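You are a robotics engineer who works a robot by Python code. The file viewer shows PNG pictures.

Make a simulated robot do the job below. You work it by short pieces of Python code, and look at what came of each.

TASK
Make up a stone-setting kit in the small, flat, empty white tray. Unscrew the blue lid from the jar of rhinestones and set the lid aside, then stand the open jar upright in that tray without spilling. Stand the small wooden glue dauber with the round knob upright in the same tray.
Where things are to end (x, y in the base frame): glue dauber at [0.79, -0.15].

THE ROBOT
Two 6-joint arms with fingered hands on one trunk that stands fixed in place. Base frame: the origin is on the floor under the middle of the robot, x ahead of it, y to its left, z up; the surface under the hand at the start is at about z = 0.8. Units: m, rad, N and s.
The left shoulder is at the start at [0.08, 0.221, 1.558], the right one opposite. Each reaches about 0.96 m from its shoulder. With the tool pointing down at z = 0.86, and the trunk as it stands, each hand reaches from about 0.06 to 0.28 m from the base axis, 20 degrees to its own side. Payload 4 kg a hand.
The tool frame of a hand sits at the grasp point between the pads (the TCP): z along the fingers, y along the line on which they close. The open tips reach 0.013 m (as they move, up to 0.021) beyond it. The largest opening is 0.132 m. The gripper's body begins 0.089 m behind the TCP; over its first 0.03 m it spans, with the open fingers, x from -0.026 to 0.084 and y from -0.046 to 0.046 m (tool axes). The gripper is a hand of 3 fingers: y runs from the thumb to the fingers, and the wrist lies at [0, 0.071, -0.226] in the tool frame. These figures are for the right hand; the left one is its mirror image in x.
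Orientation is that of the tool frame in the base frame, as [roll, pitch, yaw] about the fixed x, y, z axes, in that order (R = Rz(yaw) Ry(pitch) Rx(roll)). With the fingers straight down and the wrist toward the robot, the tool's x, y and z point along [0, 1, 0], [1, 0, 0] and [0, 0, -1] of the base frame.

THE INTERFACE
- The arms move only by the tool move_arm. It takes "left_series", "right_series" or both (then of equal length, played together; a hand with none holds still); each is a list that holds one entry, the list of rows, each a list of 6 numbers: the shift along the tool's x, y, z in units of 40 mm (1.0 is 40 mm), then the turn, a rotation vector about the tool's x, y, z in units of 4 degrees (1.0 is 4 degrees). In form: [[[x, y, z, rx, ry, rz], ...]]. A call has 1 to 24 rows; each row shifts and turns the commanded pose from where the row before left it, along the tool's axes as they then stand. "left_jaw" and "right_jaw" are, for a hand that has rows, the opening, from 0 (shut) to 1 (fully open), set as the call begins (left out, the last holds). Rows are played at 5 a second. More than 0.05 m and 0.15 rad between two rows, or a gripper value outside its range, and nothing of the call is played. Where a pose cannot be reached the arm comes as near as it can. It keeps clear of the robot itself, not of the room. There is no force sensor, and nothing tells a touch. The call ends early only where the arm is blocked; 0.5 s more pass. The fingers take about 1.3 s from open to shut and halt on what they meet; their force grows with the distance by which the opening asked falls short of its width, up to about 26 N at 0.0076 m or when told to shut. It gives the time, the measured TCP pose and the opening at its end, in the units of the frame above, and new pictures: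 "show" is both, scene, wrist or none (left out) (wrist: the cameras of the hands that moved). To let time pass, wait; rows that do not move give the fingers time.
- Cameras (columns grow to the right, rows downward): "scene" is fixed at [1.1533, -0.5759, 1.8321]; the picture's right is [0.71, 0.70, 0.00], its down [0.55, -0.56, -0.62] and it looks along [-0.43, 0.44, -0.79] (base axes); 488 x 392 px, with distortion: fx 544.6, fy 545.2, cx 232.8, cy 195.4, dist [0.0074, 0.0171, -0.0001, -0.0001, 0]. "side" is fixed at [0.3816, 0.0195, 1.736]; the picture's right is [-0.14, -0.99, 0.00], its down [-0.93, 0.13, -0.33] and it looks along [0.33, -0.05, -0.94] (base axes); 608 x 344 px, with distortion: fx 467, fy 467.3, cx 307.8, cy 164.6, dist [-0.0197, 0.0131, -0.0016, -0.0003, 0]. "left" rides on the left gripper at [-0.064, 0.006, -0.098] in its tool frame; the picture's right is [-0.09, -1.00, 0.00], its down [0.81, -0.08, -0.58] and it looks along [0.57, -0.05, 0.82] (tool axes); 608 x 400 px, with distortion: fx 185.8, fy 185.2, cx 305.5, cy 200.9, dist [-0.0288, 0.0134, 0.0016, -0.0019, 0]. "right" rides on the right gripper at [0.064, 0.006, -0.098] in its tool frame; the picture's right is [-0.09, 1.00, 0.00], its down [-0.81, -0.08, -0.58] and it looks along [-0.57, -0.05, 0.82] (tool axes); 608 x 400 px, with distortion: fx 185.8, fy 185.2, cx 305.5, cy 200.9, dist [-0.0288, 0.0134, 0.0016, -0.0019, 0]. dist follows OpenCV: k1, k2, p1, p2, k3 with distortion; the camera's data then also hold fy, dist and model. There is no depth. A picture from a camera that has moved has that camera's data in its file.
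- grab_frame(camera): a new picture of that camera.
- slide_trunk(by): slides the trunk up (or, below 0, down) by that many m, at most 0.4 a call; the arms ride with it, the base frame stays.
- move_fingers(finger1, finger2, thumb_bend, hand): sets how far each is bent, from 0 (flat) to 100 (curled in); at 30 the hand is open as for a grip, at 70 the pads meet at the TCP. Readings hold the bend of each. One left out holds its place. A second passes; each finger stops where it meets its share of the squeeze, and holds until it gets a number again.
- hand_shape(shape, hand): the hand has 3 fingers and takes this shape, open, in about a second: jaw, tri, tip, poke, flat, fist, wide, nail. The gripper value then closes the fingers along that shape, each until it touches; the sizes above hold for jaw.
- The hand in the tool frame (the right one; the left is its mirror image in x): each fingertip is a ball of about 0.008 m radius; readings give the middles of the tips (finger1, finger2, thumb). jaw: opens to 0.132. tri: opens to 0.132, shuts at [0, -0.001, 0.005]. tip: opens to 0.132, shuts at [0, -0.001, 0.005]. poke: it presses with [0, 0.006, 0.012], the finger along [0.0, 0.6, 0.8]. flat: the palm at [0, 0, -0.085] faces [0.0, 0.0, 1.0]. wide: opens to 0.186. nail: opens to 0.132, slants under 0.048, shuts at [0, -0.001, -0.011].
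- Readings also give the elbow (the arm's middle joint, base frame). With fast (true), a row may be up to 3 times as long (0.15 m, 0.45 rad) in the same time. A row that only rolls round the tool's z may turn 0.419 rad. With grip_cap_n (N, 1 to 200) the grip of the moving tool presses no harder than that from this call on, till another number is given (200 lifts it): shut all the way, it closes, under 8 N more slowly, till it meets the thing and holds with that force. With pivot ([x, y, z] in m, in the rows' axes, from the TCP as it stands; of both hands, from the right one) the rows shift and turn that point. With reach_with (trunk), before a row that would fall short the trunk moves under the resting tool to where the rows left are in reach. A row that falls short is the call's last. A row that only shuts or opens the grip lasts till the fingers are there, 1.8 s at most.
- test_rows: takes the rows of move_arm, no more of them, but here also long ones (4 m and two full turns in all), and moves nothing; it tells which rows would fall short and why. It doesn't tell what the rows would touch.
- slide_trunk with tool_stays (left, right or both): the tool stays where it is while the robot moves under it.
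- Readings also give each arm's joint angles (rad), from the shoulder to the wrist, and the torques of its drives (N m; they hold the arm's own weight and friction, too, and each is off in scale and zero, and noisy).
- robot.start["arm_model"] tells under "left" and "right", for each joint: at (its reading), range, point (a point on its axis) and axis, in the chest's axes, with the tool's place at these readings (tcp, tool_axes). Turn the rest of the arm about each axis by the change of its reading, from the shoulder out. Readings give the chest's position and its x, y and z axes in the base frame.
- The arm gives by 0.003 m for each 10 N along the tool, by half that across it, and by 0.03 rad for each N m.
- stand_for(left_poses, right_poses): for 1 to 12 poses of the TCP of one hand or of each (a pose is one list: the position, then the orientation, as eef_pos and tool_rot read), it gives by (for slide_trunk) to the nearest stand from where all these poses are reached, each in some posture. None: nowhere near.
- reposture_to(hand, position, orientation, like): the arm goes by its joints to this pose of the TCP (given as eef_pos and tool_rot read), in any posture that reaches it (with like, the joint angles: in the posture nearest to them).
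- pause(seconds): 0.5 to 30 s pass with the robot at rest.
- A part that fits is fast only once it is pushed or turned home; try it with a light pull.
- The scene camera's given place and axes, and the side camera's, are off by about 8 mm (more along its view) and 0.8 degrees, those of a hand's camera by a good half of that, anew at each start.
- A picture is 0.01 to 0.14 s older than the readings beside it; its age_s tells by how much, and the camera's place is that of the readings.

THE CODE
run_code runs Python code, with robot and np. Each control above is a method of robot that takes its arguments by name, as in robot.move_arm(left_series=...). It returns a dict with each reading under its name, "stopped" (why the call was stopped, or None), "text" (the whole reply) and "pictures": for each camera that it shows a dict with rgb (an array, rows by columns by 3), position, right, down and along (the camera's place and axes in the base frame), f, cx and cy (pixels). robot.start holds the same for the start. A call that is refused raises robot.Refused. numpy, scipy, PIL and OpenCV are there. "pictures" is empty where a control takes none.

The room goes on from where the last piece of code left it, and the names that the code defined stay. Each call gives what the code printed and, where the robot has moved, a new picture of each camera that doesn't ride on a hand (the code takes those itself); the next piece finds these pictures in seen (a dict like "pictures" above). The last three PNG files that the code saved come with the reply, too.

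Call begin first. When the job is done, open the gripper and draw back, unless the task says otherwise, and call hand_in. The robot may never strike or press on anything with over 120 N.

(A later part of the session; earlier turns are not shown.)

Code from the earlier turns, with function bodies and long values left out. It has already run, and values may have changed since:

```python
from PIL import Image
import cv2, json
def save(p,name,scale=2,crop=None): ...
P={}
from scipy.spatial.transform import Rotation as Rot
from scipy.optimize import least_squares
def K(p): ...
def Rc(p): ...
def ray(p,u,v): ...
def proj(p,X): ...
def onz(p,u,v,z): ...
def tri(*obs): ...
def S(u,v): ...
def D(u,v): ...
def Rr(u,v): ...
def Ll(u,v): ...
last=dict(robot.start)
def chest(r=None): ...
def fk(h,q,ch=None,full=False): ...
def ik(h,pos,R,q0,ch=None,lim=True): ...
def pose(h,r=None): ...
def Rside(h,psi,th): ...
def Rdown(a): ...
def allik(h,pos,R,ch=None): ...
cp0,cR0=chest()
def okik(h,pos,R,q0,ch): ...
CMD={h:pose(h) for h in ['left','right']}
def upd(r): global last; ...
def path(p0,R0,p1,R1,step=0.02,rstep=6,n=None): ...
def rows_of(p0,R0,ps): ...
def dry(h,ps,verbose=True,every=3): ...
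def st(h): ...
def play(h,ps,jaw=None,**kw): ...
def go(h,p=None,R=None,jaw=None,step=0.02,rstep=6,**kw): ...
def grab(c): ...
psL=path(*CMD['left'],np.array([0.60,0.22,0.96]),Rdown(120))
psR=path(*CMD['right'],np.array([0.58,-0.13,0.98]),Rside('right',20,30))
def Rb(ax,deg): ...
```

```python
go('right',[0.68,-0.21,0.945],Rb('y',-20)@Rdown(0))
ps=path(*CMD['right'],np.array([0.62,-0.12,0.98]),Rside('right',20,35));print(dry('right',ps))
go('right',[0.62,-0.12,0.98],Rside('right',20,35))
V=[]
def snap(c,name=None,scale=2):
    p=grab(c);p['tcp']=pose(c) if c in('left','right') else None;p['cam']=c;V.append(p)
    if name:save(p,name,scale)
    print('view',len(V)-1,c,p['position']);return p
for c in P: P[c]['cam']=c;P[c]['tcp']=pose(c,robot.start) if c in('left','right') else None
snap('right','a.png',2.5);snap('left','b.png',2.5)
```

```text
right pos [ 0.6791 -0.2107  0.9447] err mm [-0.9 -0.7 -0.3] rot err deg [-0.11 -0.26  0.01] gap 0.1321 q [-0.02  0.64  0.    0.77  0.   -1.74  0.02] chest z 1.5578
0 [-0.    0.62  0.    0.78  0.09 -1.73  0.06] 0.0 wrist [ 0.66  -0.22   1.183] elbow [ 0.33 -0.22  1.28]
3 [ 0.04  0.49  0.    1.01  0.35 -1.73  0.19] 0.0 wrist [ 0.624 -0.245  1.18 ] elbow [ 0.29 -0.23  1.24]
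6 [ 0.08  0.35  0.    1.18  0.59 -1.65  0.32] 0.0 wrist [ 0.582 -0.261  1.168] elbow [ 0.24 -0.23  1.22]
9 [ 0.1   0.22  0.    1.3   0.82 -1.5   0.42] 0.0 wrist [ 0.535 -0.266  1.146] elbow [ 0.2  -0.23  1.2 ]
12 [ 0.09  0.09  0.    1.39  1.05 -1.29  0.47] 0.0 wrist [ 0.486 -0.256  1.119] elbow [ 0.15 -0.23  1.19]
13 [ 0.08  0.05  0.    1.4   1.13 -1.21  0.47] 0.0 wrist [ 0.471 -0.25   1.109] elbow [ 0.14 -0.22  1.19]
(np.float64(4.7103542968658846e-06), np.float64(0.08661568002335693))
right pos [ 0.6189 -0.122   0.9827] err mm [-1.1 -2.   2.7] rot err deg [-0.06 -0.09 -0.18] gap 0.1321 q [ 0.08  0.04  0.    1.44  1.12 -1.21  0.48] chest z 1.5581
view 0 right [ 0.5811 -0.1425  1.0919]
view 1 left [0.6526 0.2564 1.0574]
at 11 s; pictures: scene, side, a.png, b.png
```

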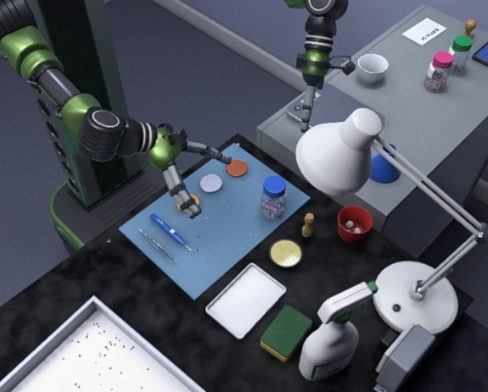

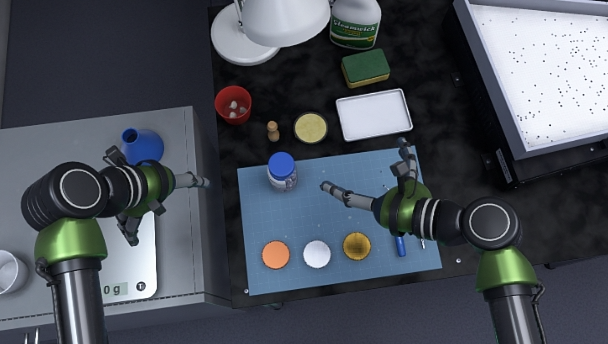

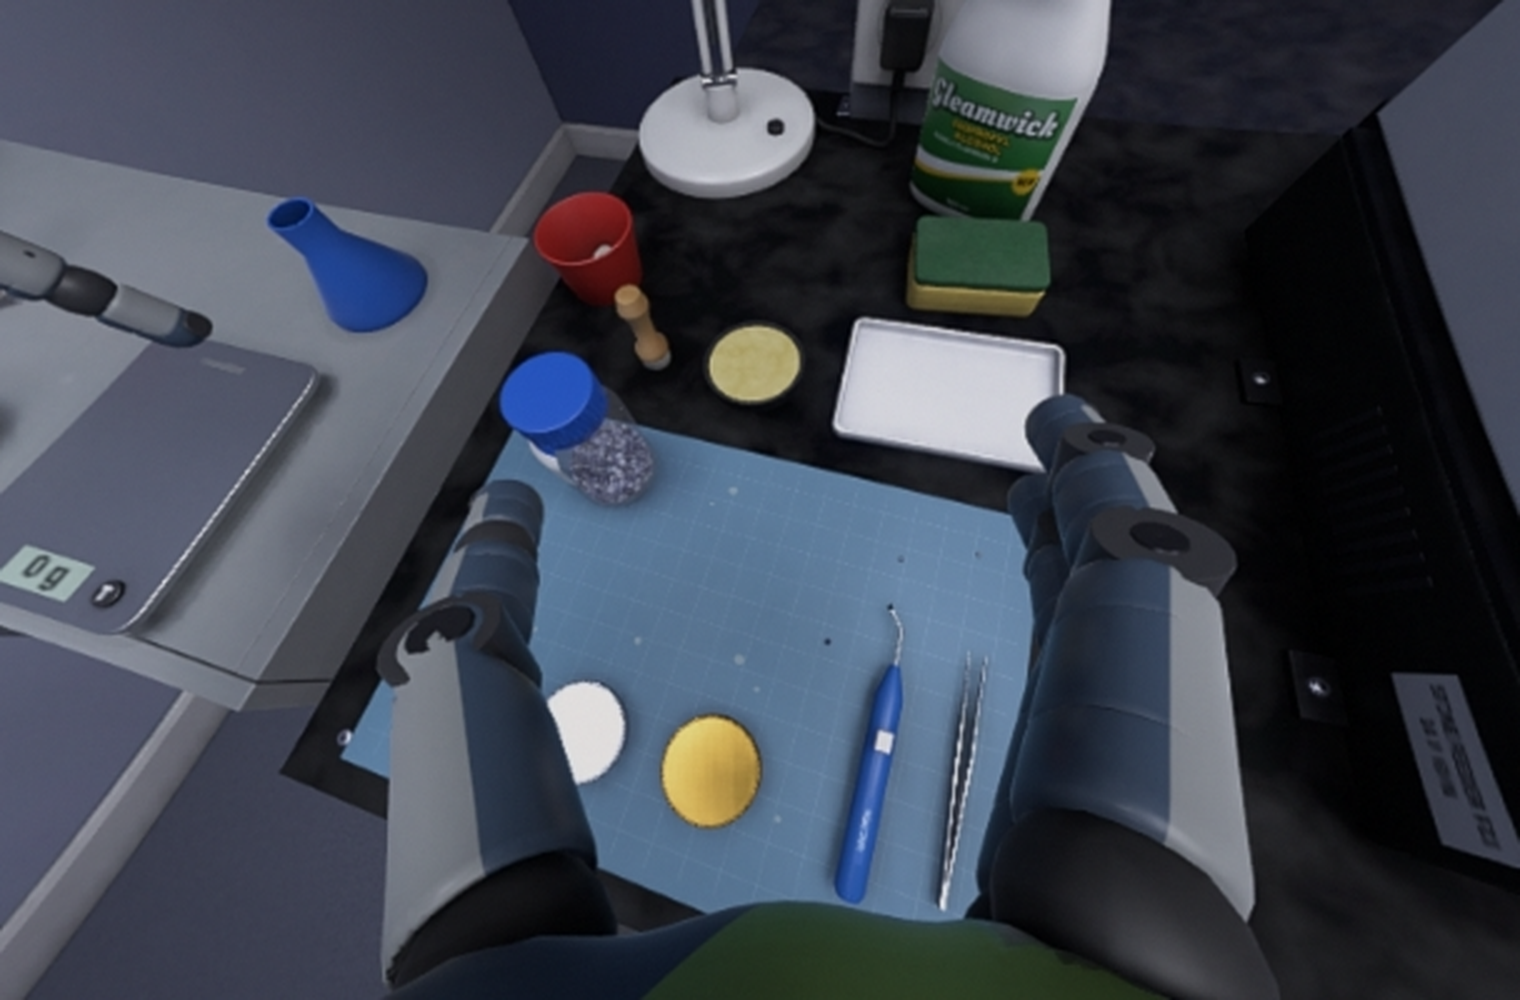

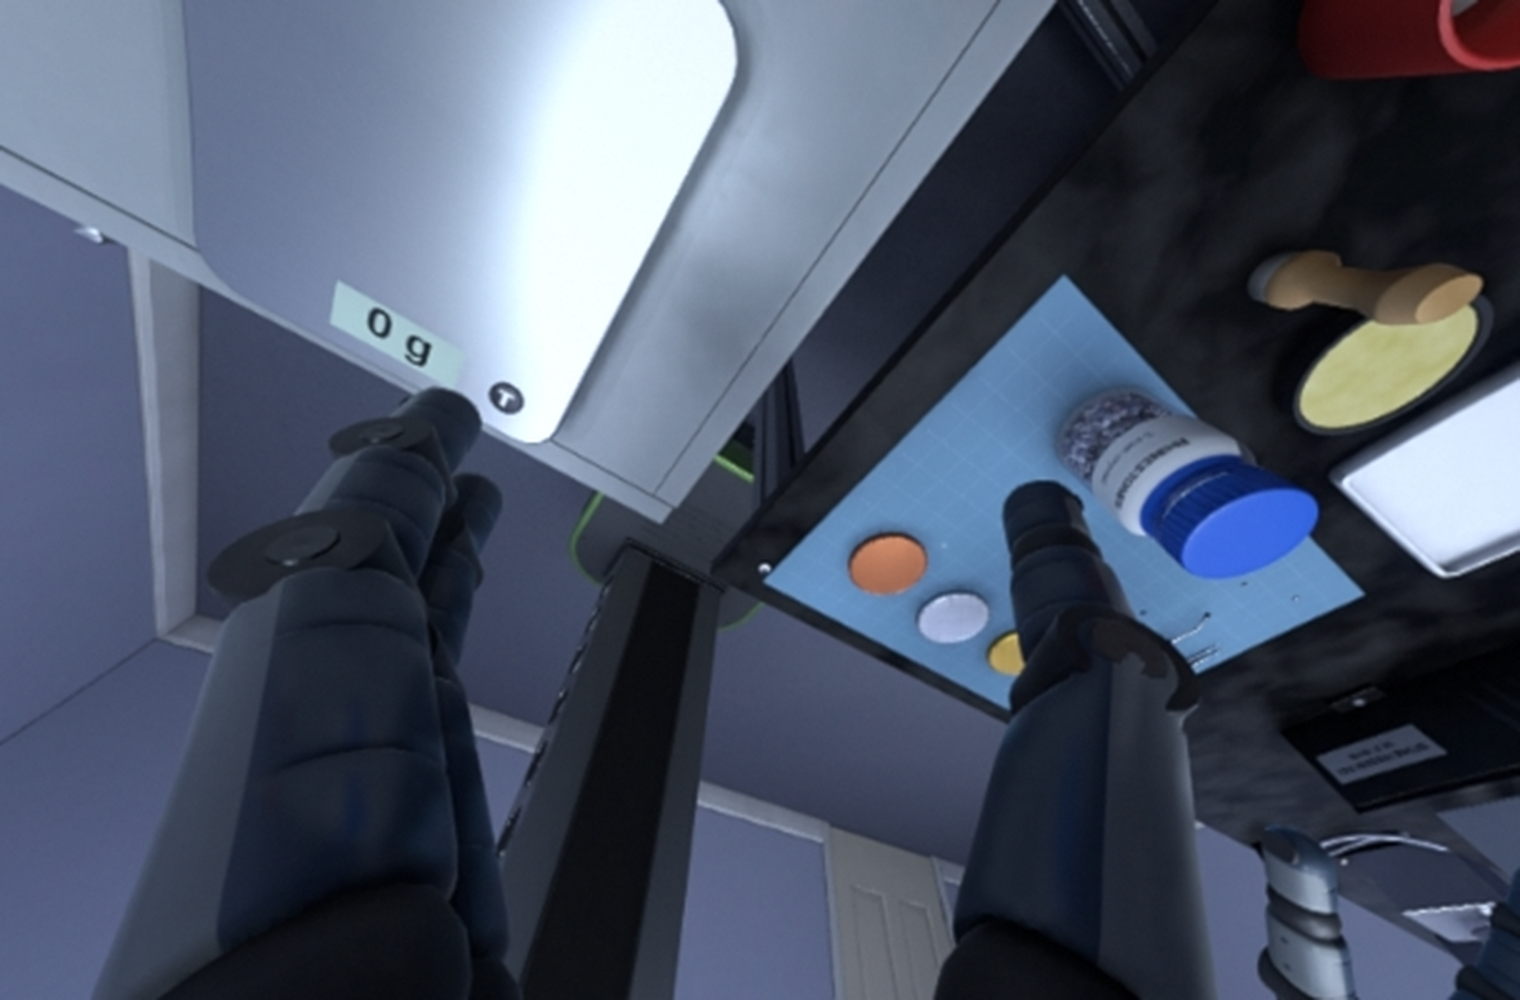

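```python
ch=(chest()[0]+[0,0,-0.17],chest()[1])
for h in CMD: print(h,ik(h,*CMD[h],last[h+'_joint angles'],ch))
r=upd(robot.slide_trunk(by=-0.17,tool_stays='both'));print(r['text'][:300])
st('left');st('right')
```

```text
left (array([ 0.1241,  0.375 ,  0.    ,  1.6992,  0.6421, -1.7231,  2.1873]), np.float64(8.013083131626636e-06))
right (array([ 0.0726,  0.0644,  0.    ,  1.8882,  1.0155, -1.4476,  0.9236]), np.float64(4.981120634670345e-09))
clock: 13.7
left_eef_pos: [0.5991, 0.2217, 0.9611]
left_tool_rot: [3.137, 0.0, -2.616]
left_finger_gap: 0.132
left_shape: jaw
left_bend: [30.0, 30.0, 30.0]
left_fingertips: [[-0.0119, 0.0736, 0.0047], [0.0124, 0.0738, 0.0048], [0.0003, -0.0749, 0.0045]]
left_joint angles: [0.124, 0.365, 0.0, 1.723, 
left pos [0.5991 0.2217 0.9611] err mm [-0.9  1.7  1.1] rot err deg [0.23 0.13 0.11] gap 0.132 q [ 0.12  0.36  0.    1.72  0.64 -1.73  2.19] chest z 1.3902
right pos [ 0.6189 -0.1198  0.9834] err mm [-1.1  0.2  3.4] rot err deg [-0.18 -0.13 -0.14] gap 0.1321 q [ 0.08  0.05  0.    1.92  1.01 -1.45  0.93] chest z 1.3902
at 14 s; pictures: scene, side
```

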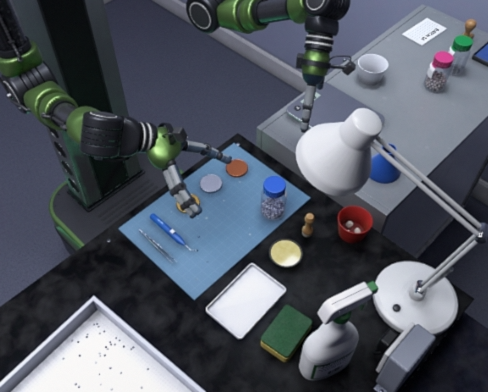

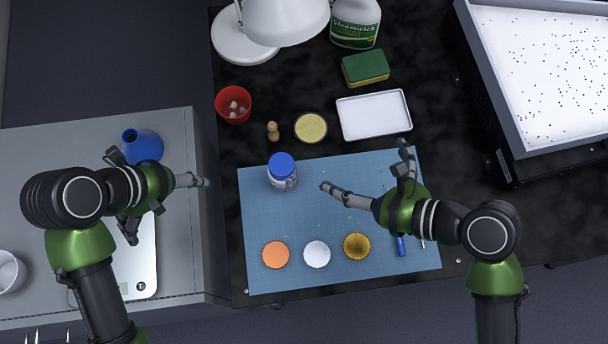

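```python
go('right',[0.76,-0.18,0.92],Rside('right',0,35))
snap('right','a.png',2.5)
go('left',[0.62,0.07,0.96],Rdown(140))
snap('left','b.png',2.5)
go('left',[0.62,0.0,0.955],Rdown(85))
snap('left','c.png',2.5)
```

```text
right pos [ 0.758  -0.1803  0.922 ] err mm [-2.  -0.3  2. ] rot err deg [ 0.28 -0.23  0.12] gap 0.1321 q [ 0.06  0.3   0.    1.41  0.93 -1.02  0.92] chest z 1.3895
view 2 right [ 0.7144 -0.1867  1.0312]
left pos [0.6182 0.0698 0.9603] err mm [-1.8 -0.2  0.3] rot err deg [ 0.05  0.15 -0.23] gap 0.132 q [-0.22  0.38  0.    1.69  0.3  -1.44  2.72] chest z 1.3899
view 3 left [0.6568 0.1224 1.0575]
left pos [0.6181 0.0009 0.9552] err mm [-1.9  0.9  0.2] rot err deg [ 0.37 -0.15  0.15] gap 0.132 q [-0.27  0.55  0.    1.4   0.69 -1.75  1.96] chest z 1.3899
view 4 left [0.682  0.0005 1.053 ]
at 21 s; pictures: scene, side, a.png, b.png, c.png
```

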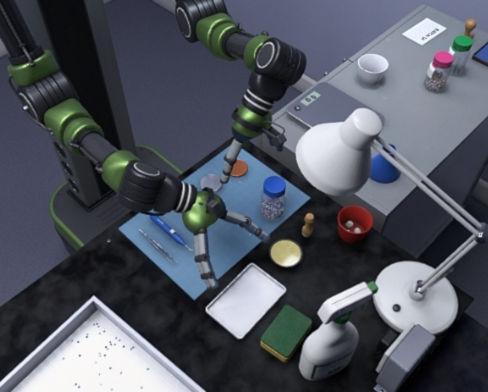

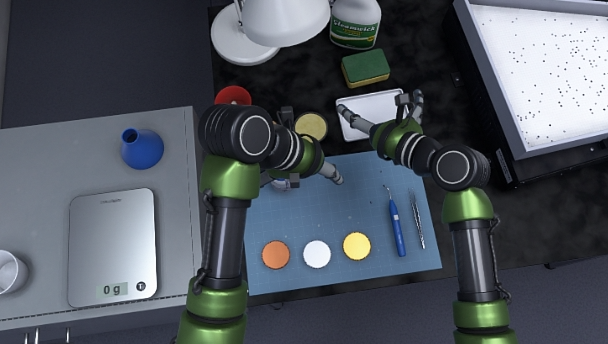

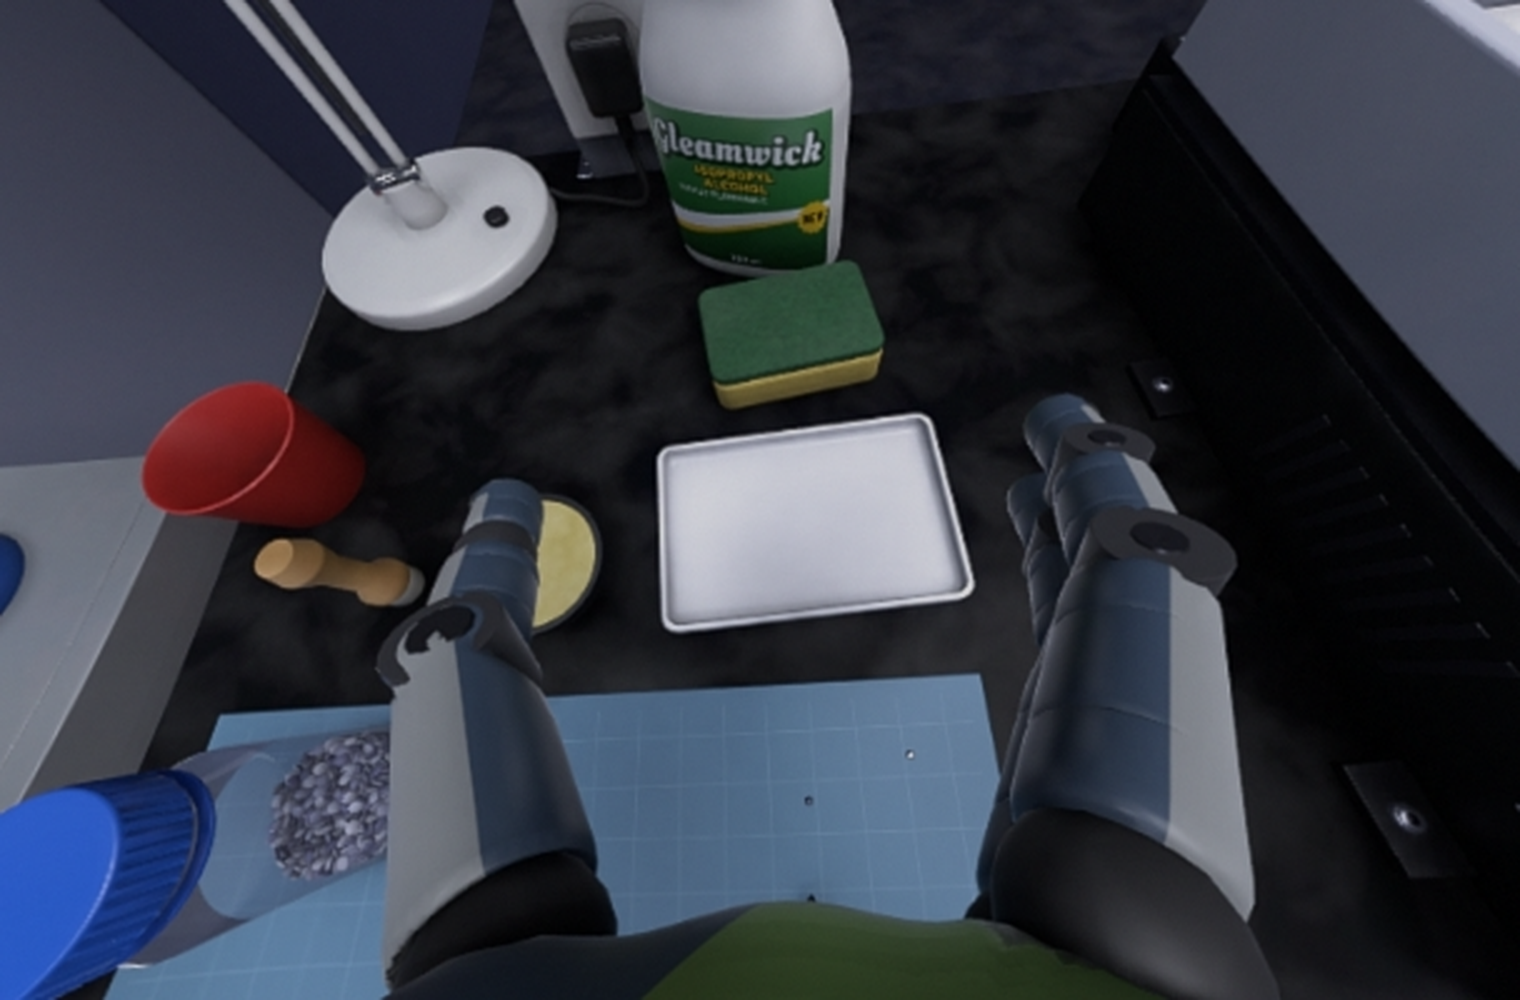

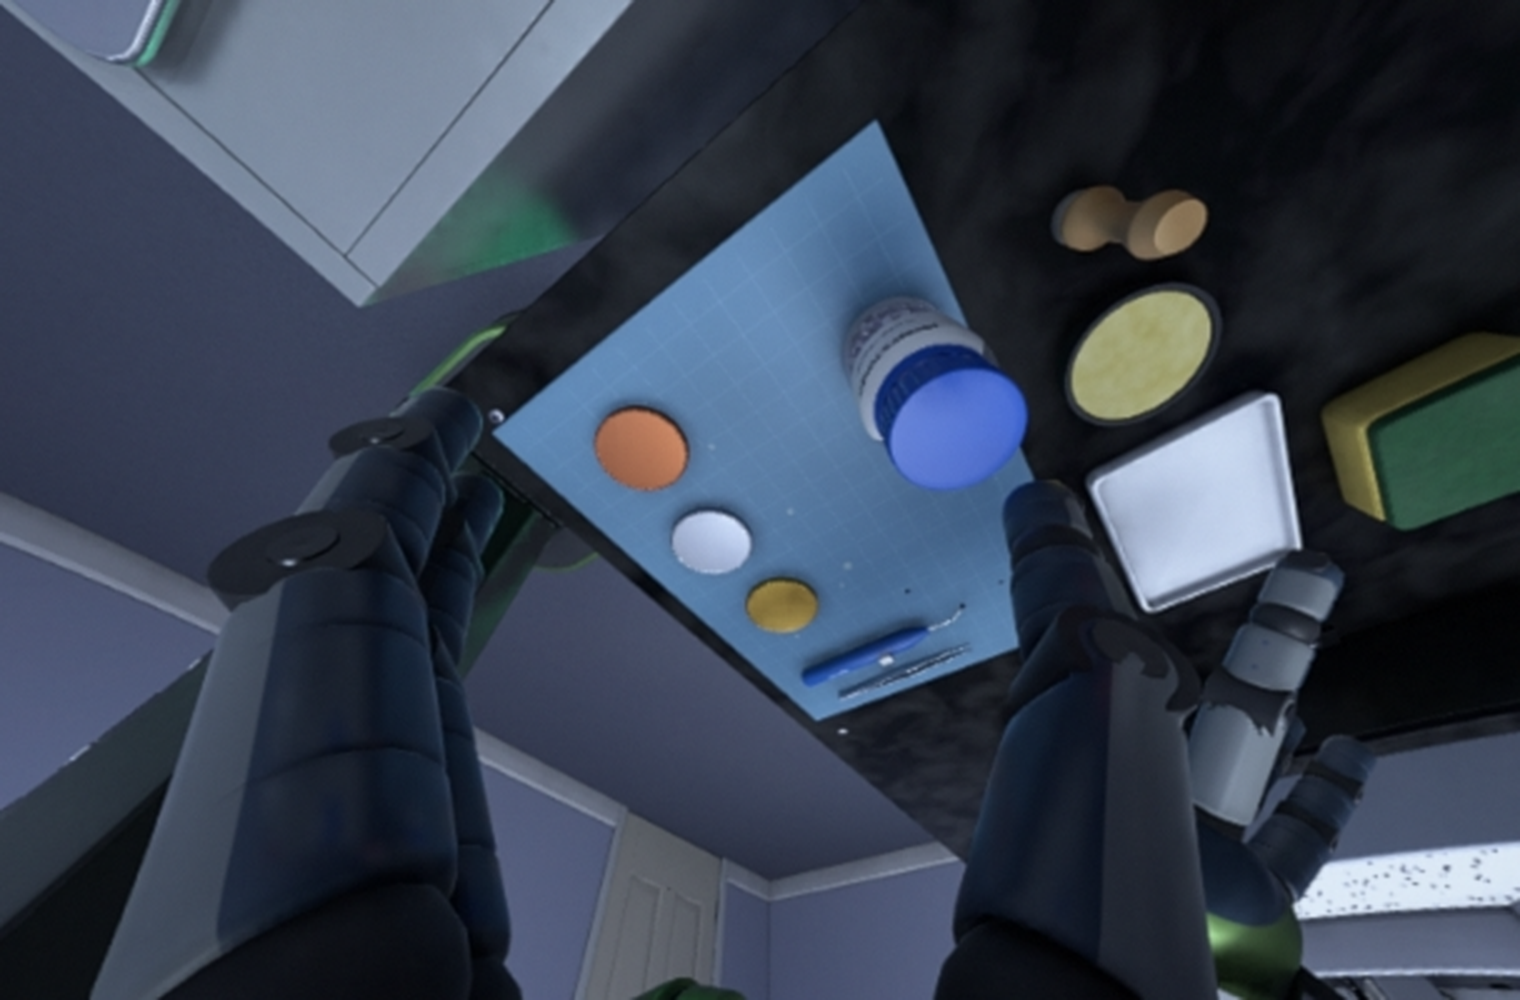

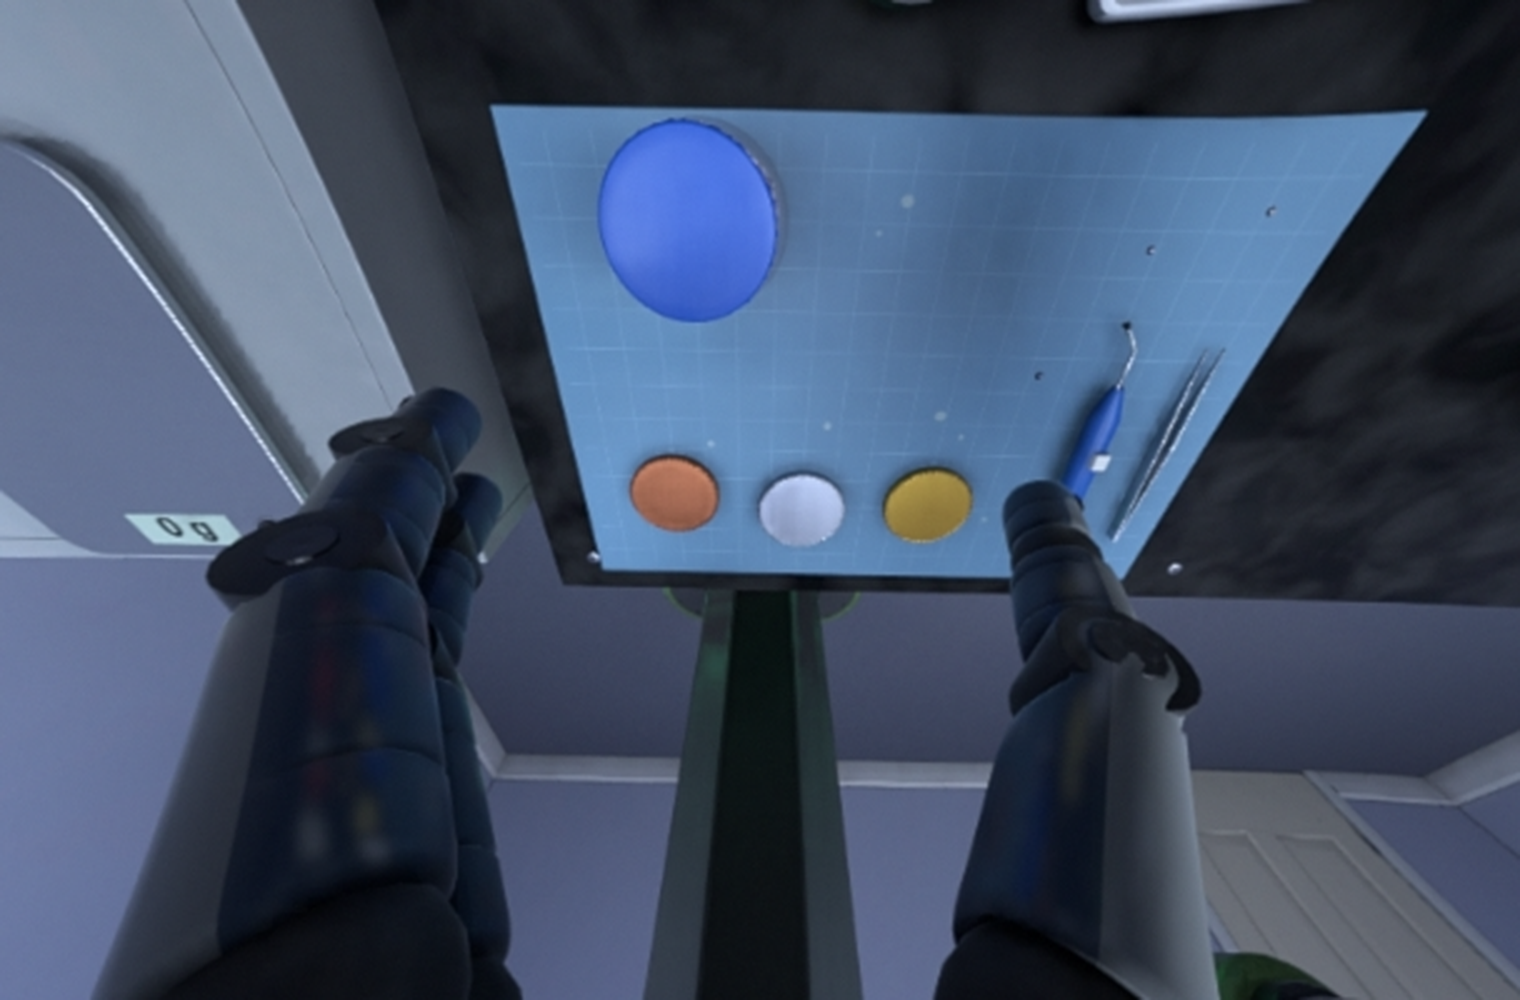

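```python
def W(i,u,v): return (V[i],(u+.5)/2.5-.5,(v+.5)/2.5-.5)
OBS={
'mFL':[S(931,595),D(593,421),W(1,1064,275),W(2,219,715),W(3,877,120),W(4,491,104)],
'mNL':[D(624,739),Ll(938,81),W(0,341,759),W(1,764,581),W(3,493,434),W(4,602,569)],
'mNR':[S(356,686),D(1104,669),Rr(418,1156),W(3,817,720)],
'mFR':[S(583,899),Rr(779,1125),W(1,1364,595),W(2,979,674),W(4,1427,111)],
'scL':[S(713,433),D(616,728),Ll(908,94),W(0,344,738),W(1,765,569),W(3,496,416),W(4,594,557)],
'scR':[S(326,722),D(1146,651),Rr(449,1193),W(3,843,731),W(4,1175,568)],
's1':[Rr(737,1077),W(0,978,554),W(1,1296,598),W(2,910,755),W(4,1271,212)],
's2':[Rr(716,999),W(0,901,559),W(1,1244,584),W(2,809,801),W(3,1001,582),W(4,1151,250),D(952,429)],
's3':[Rr(603,945),W(0,827,642),W(3,907,591),W(4,1038,376),D(927,506),W(1,1143,612)],
'pA':[D(809,429),W(0,733,491),W(4,908,201),S(750,703)],
'pB':[D(874,544),W(0,739,659),W(3,848,566),W(4,940,416),Rr(539,828),S(620,654)],
'pC':[D(797,564),W(0,637,640),W(3,790,511),W(4,827,426),S(671,602)],
'pD':[D(714,592),W(1,944,546),W(3,711,446),W(4,711,443)],
'sw':[S(1189,922),W(0,776,127),W(2,497,216)],
'b1':[W(0,1261,379),W(2,1161,384)],
'b2':[W(0,1318,686),W(2,1408,817),Rr(691,1279),W(1,1359,702)],
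'knob':[W(0,627,297),W(1,1449,296),W(2,274,558),W(3,1181,226),S(928,649),D(680,313)],
'cab1':[S(771,381),D(511,755),Ll(848,264),W(1,664,524),W(3,360,307),W(0,237,711)],
'cab2':[S(1161,643),D(481,265),Ll(128,188),W(0,529,238)],
}
CAMS=['scene','side','left','right']
CAL={c:np.zeros(6) for c in CAMS}
def cor(p,cal=None,extra=None):
    x=(CAL[p['cam']] if cal is None else cal)
    if extra is not None:x=x+extra
    R=Rc(p);U,_,Vt=np.linalg.svd(R);R=U@Vt
    R2=Rot.from_rotvec(x[3:]).as_matrix()@R
    q=dict(p);q['position']=np.array(p['position'])+R.T@x[:3];q['right'],q['down'],q['along']=R2;return q
def BA():
    names=list(OBS);views=[]
    for n in names:
        for p,u,v in OBS[n]:
            if not any(p is w for w in views):views.append(p)
    vi=lambda p:[i for i,w in enumerate(views) if w is p][0]
    X0=np.array([tri(*OBS[n])[0] for n in names])
    per=[[(j,u,v) for j,n in enumerate(names) for p,u,v in OBS[n] if p is w] for w in views]
    nv=len(views)
    def f(x,show=False):
        cal=x[:24].reshape(4,6);ex=x[24:24+6*nv].reshape(nv,6);X=x[24+6*nv:].reshape(-1,3);res=[]
        for k,w in enumerate(views):
            q=cor(w,cal[CAMS.index(w['cam'])],ex[k])
            e=proj(q,X[[j for j,_,_ in per[k]]])-np.array([(u,v) for _,u,v in per[k]])
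            if show:print(w['cam'],'rms',np.sqrt((e**2).mean()).round(2),'max',np.abs(e).max().round(2),(ex[k]*1000).round(1))
            res.append(e.ravel()/0.4)
            res.append(ex[k]/(np.r_[[.0005]*3,[.002]*3] if w['cam'] in('left','right') else 1e-5))
        for i,c in enumerate(CAMS):
            res.append(cal[i]/(np.r_[[.007]*3,[.012]*3] if i<2 else np.r_[[.004]*3,[.007]*3]))
        m=[names.index(n) for n in['mFL','mNL','mNR','mFR','pA','pB','pC','pD']]
        res.append((X[m,2]-X[m,2].mean())/0.0003)
        return np.concatenate(res)
    s=least_squares(f,np.r_[np.zeros(24+6*nv),X0.ravel()],loss='soft_l1',x_scale=0.001)
    f(s.x,True)
    cov=np.linalg.inv(s.jac.T@s.jac);sd=np.sqrt(np.diag(cov))
    for i,c in enumerate(CAMS):CAL[c]=s.x[6*i:6*i+6];print(c,(CAL[c]*1000).round(1),(sd[6*i:6*i+6]*1000).round(1))
    X=s.x[24+6*nv:].reshape(-1,3)
    for n,x,d in zip(names,X,sd[24+6*nv:].reshape(-1,3)):print(n,x,(d*1000).round(1))
    return dict(zip(names,X))
PTS=BA()
```

```text
scene rms 0.25 max 0.69 [-0. -0. -0. -0.  0. -0.]
side rms 0.23 max 0.61 [ 0.  0.  0.  0. -0.  0.]
left rms 0.27 max 0.6 [-0.1  0.1  0.   0.1  0.3 -0.2]
right rms 0.18 max 0.48 [ 0.2 -0.2  0.1 -1.6  0.2 -1.8]
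left rms 0.13 max 0.34 [-0.   0.1  0.1  0.3  0.8 -0.9]
left rms 0.2 max 0.8 [ 0.1 -0.5 -0.  -1.7 -2.5  4.9]
left rms 0.23 max 0.37 [ 0.   0.2 -0.1  0.5  1.1 -0.6]
right rms 0.25 max 0.85 [-0.2  0.2  0.2  1.  -0.2  1.2]
right rms 0.28 max 0.88 [-0.  -0.  -0.5 -0.   0.3  0.1]
scene [-0.7 -1.5 -2.8 -2.2 10.6 -9.1] [4.9 4.2 3.3 3.2 3.8 2.6]
side [ 6.2  2.8  4.6  4.1 -2.8  0. ] [5.7 5.3 2.1 5.5 5.8 2.5]
left [ 3.4  1.7 -0.7 -7.8  6.4  3.3] [0.8 1.3 1.3 2.5 2.4 2.2]
right [-2.3 -1.1 -8.3 -5.9  6.  -3.2] [1.  1.  1.6 3.7 2.4 2.5]
mFL [0.7097 0.1137 0.8067] [0.6 0.6 2. ]
mNL [0.4508 0.1138 0.8069] [0.8 0.7 2. ]
mNR [ 0.4511 -0.2628  0.8069] [0.9 1.4 2. ]
mFR [ 0.7086 -0.2636  0.8068] [1. 1. 2.]
scL [0.4607 0.1196 0.8054] [0.8 0.7 2.1]
scR [ 0.4604 -0.2987  0.8046] [1.  1.5 2.1]
s1 [ 0.677  -0.2273  0.8074] [0.9 1.  2. ]
s2 [ 0.6614 -0.1817  0.8068] [0.8 0.9 2. ]
s3 [ 0.5995 -0.1495  0.8068] [0.7 0.8 2. ]
pA [ 0.6784 -0.0638  0.8068] [0.7 0.7 2. ]
pB [ 0.5749 -0.1013  0.8069] [0.7 0.8 2. ]
pC [ 0.5671 -0.0368  0.8069] [0.7 0.7 2. ]
pD [0.5541 0.0313 0.8069] [0.7 0.7 2. ]
sw [1.0225 0.0032 0.8278] [1.6 1.1 2.4]
b1 [ 0.8522 -0.3939  0.8077] [3.1 3.6 4.1]
b2 [ 0.6509 -0.4076  0.8119] [1.1 1.9 2.2]
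knob [0.7701 0.0295 0.8722] [0.8 0.6 1.9]
cab1 [0.4525 0.2007 0.804 ] [1.  0.8 2.2]
cab2 [0.8691 0.1991 0.8055] [1.4 1.  2.5]
at 21 s; pictures: none, as the robot has not moved
```

```python
def C(o): return (cor(o[0]),o[1],o[2])
def triC(*obs): return tri(*[C(o) for o in obs])
# lid top rim points
rim=[W(4,598,215),W(4,695,322),W(4,680,121),W(4,775,222),W(4,620,150),W(4,755,290),W(4,625,290),
     W(3,1027,415),W(3,945,490),W(3,887,440),W(3,1000,470),
     W(1,1318,510),W(1,1225,577),W(1,1290,556),W(0,501,398),W(0,555,352),W(0,520,364),W(2,118,830),W(2,80,785),W(2,80,940)]
def fitcirc(obs,x0):
    def f(x): return [np.linalg.norm(onz(*C(o),x[2])[:2]-x[:2])-x[3] for o in obs]
    s=least_squares(f,x0);return s.x,(s.fun*1000).round(1)
print(fitcirc(rim,[.672,.02,.91,.025]))
print('tray nl',triC(W(0,835,434),W(2,666,630),W(3,1087,478),W(1,1332,476)))
print('tray fl',triC(W(0,858,319),W(2,658,449),W(3,1277,392)))
print('tray fr',triC(W(0,1063,345),W(2,929,413)))
print('tray nr',triC(W(2,972,596),W(3,1147,613),W(1,1445,577)))
def circ(c,z,r,n=60):
    t=np.linspace(0,2*np.pi,n);return np.c_[c[0]+r*np.cos(t),c[1]+r*np.sin(t),np.full(n,z)]
def over(p,curves,center=None,half=50,scale=6,pts=None):
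    q=cor(p)
    if center is None: x0=y0=0;im=p['rgb']
    else:
        u,v=proj(q,center)[0];x0=int(u-half);y0=int(v-half)
        im=np.array(Image.fromarray(p['rgb']).crop((x0,y0,x0+2*half,y0+2*half)))
    im=cv2.resize(im,None,fx=scale,fy=scale,interpolation=cv2.INTER_CUBIC)
    for cv in curves:
        uv=(proj(q,cv)-[x0,y0]+.5)*scale-.5
        if len(uv)==1: cv2.circle(im,tuple(int(a) for a in uv[0]),3,(255,0,0),-1)
        else: cv2.polylines(im,[(uv*16).astype(np.int32)],False,(255,255,0),1,cv2.LINE_AA,4)
    return im
x,_=fitcirc(rim,[.672,.02,.91,.025]);JC=x[:2];LZ=x[2];LR=x[3]
cs=[circ(JC,LZ,LR),circ(JC,LZ-.016,LR),circ(JC,.807,.027),circ(JC,.88,.029)]
Image.fromarray(np.vstack([np.hstack([over(V[i],cs,np.r_[JC,.86],60,5) for i in (0,1)]),np.hstack([over(V[i],cs,np.r_[JC,.86],60,5) for i in (2,3)])])).save('a.png')
DC=PTS['knob'][:2]
cs=[circ(DC,.872,.0065),circ(DC,.862,.0105),circ(DC,.805,.009),circ(DC,.82,.0115)]
Image.fromarray(np.vstack([np.hstack([over(V[i],cs,np.r_[DC,.845],60,5) for i in (0,1)]),np.hstack([over(V[i],cs,np.r_[DC,.845],60,5) for i in (2,3)])])).save('b.png')
```

```text
(array([0.6717, 0.0203, 0.9078, 0.0245]), array([-0.2,  0.5, -1.3, -0.4, -1.1, -0.2,  1. ,  0.2, -1.1,  0.3, -0. , -0.2, -1.6,  1.7, -0.9,  0.9,  1.1, -0.1,  0. ,  1.4]))
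tray nl (array([ 0.737 , -0.1193,  0.8102]), [0.0017, 0.0014, 0.0008, 0.0002])
tray fl (array([ 0.8342, -0.1139,  0.8159]), [0.0013, 0.0013, 0.0009])
tray fr (array([ 0.8363, -0.2586,  0.8242]), [0.0002, 0.0002])
tray nr (array([ 0.7433, -0.264 ,  0.8165]), [0.0011, 0.0006, 0.0006])
at 21 s; pictures: a.png, b.png
```

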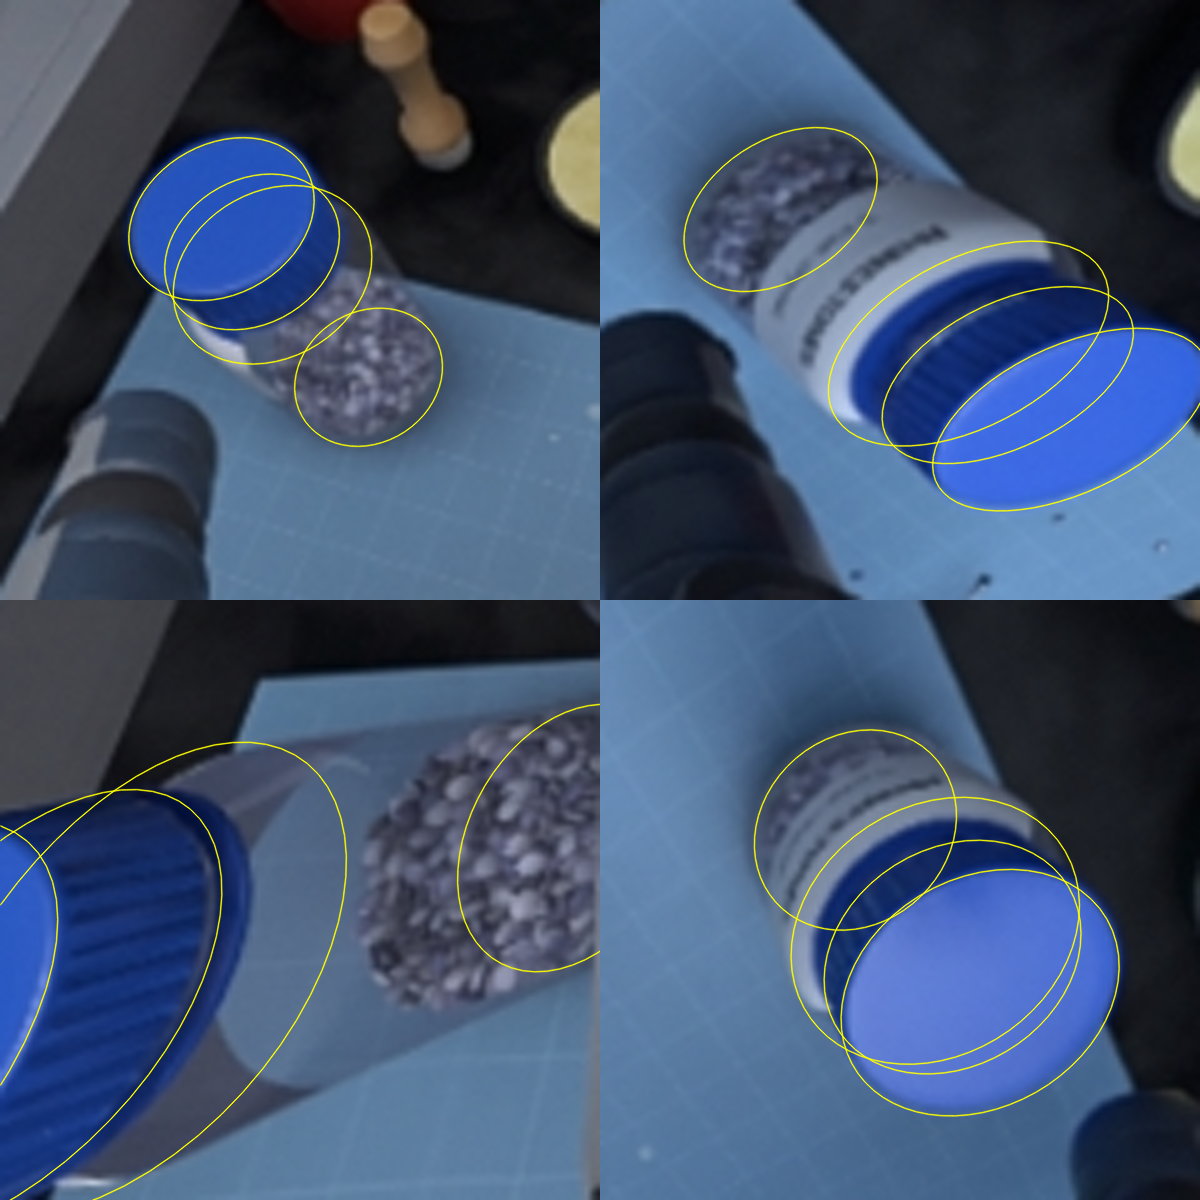

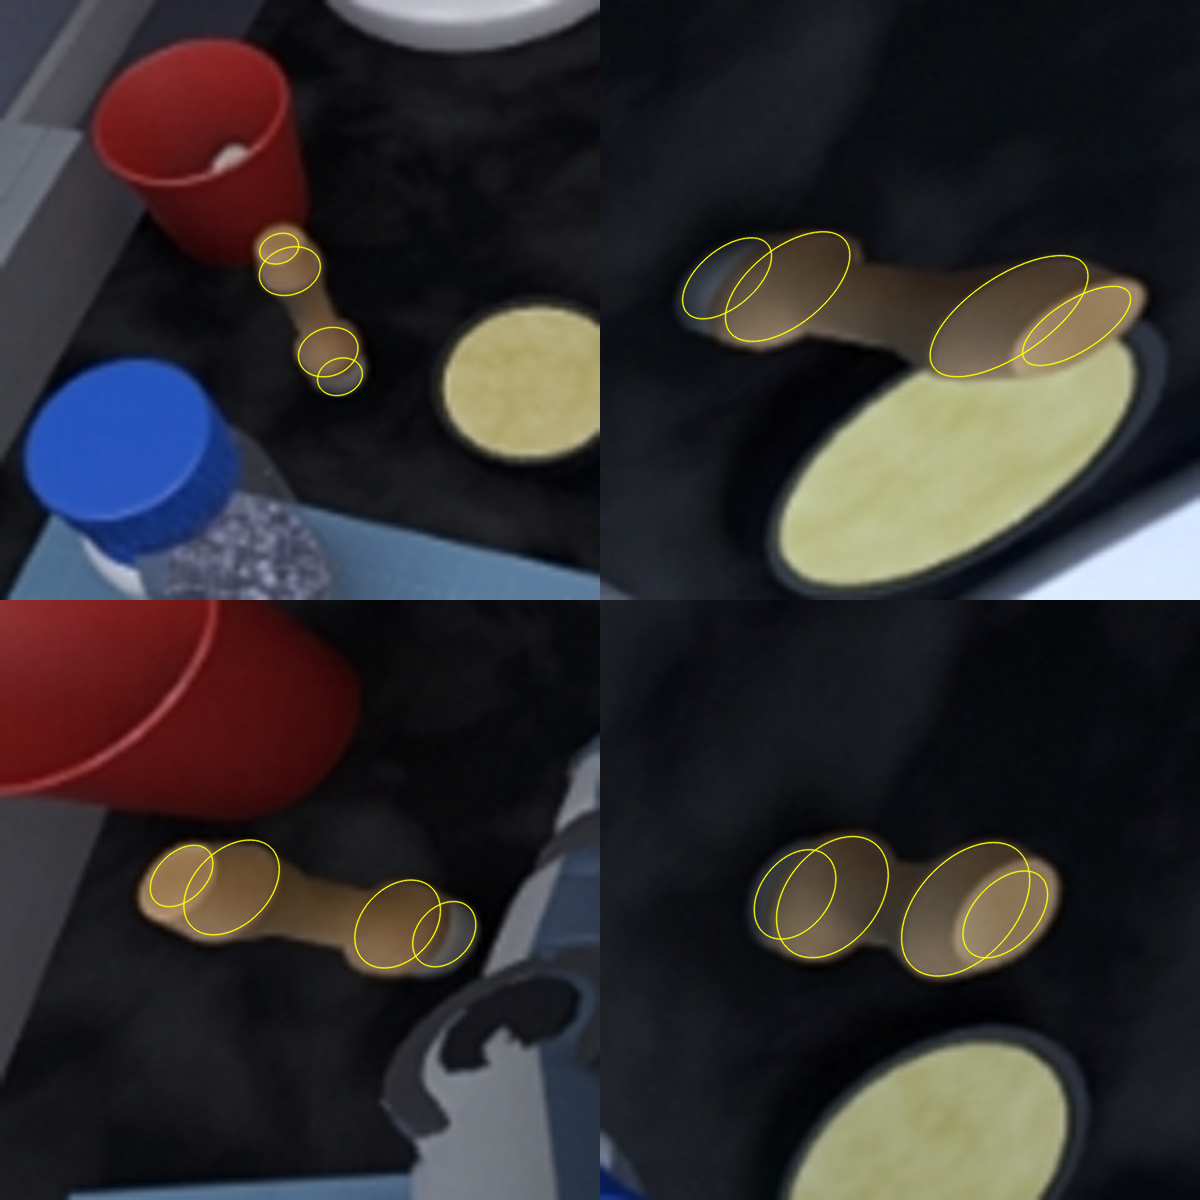

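```python
go('left',[0.60,0.22,0.96],Rdown(115))
RH=Rside('right',10,15)
go('right',[0.60,-0.14,0.94],Rside('right',10,25))
pre=np.r_[JC,0.845]-0.075*RH[:,2]
print(pre)
go('right',pre+[0,0,0.03],RH,jaw=0.058/0.132)
print(last['right_fingertips'],last['right_bend'])
snap('right','a.png',2.5)
save(grab('side'),'b.png',5,(200,100,480,320))
save(grab('scene'),'c.png',5,(100,100,340,300))
```

```text
left pos [0.5994 0.2202 0.9604] err mm [-0.6  0.2  0.4] rot err deg [-0.06 -0.09  0.01] gap 0.132 q [ 0.13  0.37  0.    1.71  0.68 -1.77  2.12] chest z 1.39
right pos [ 0.599  -0.1406  0.9413] err mm [-1.  -0.6  1.3] rot err deg [-0.07 -0.22 -0.1 ] gap 0.1321 q [ 0.08 -0.14  0.    1.9   1.09 -1.1   0.68] chest z 1.3894
[0.6004 0.0077 0.8644]
right pos [0.5977 0.0071 0.8963] err mm [-2.7 -0.6  1.9] rot err deg [-0.18 -0.21 -0.21] gap 0.0579 q [-0.37 -0.11  0.    1.62  1.28 -0.53  0.39] chest z 1.3894
[[0.012, 0.0371, 0.0047], [-0.0115, 0.0369, 0.005], [-0.0006, -0.0379, 0.0037]] [53.0, 53.0, 53.0]
view 5 right [ 0.5239 -0.0111  0.9835]
at 29 s; pictures: scene, side, a.png, b.png, c.png
```

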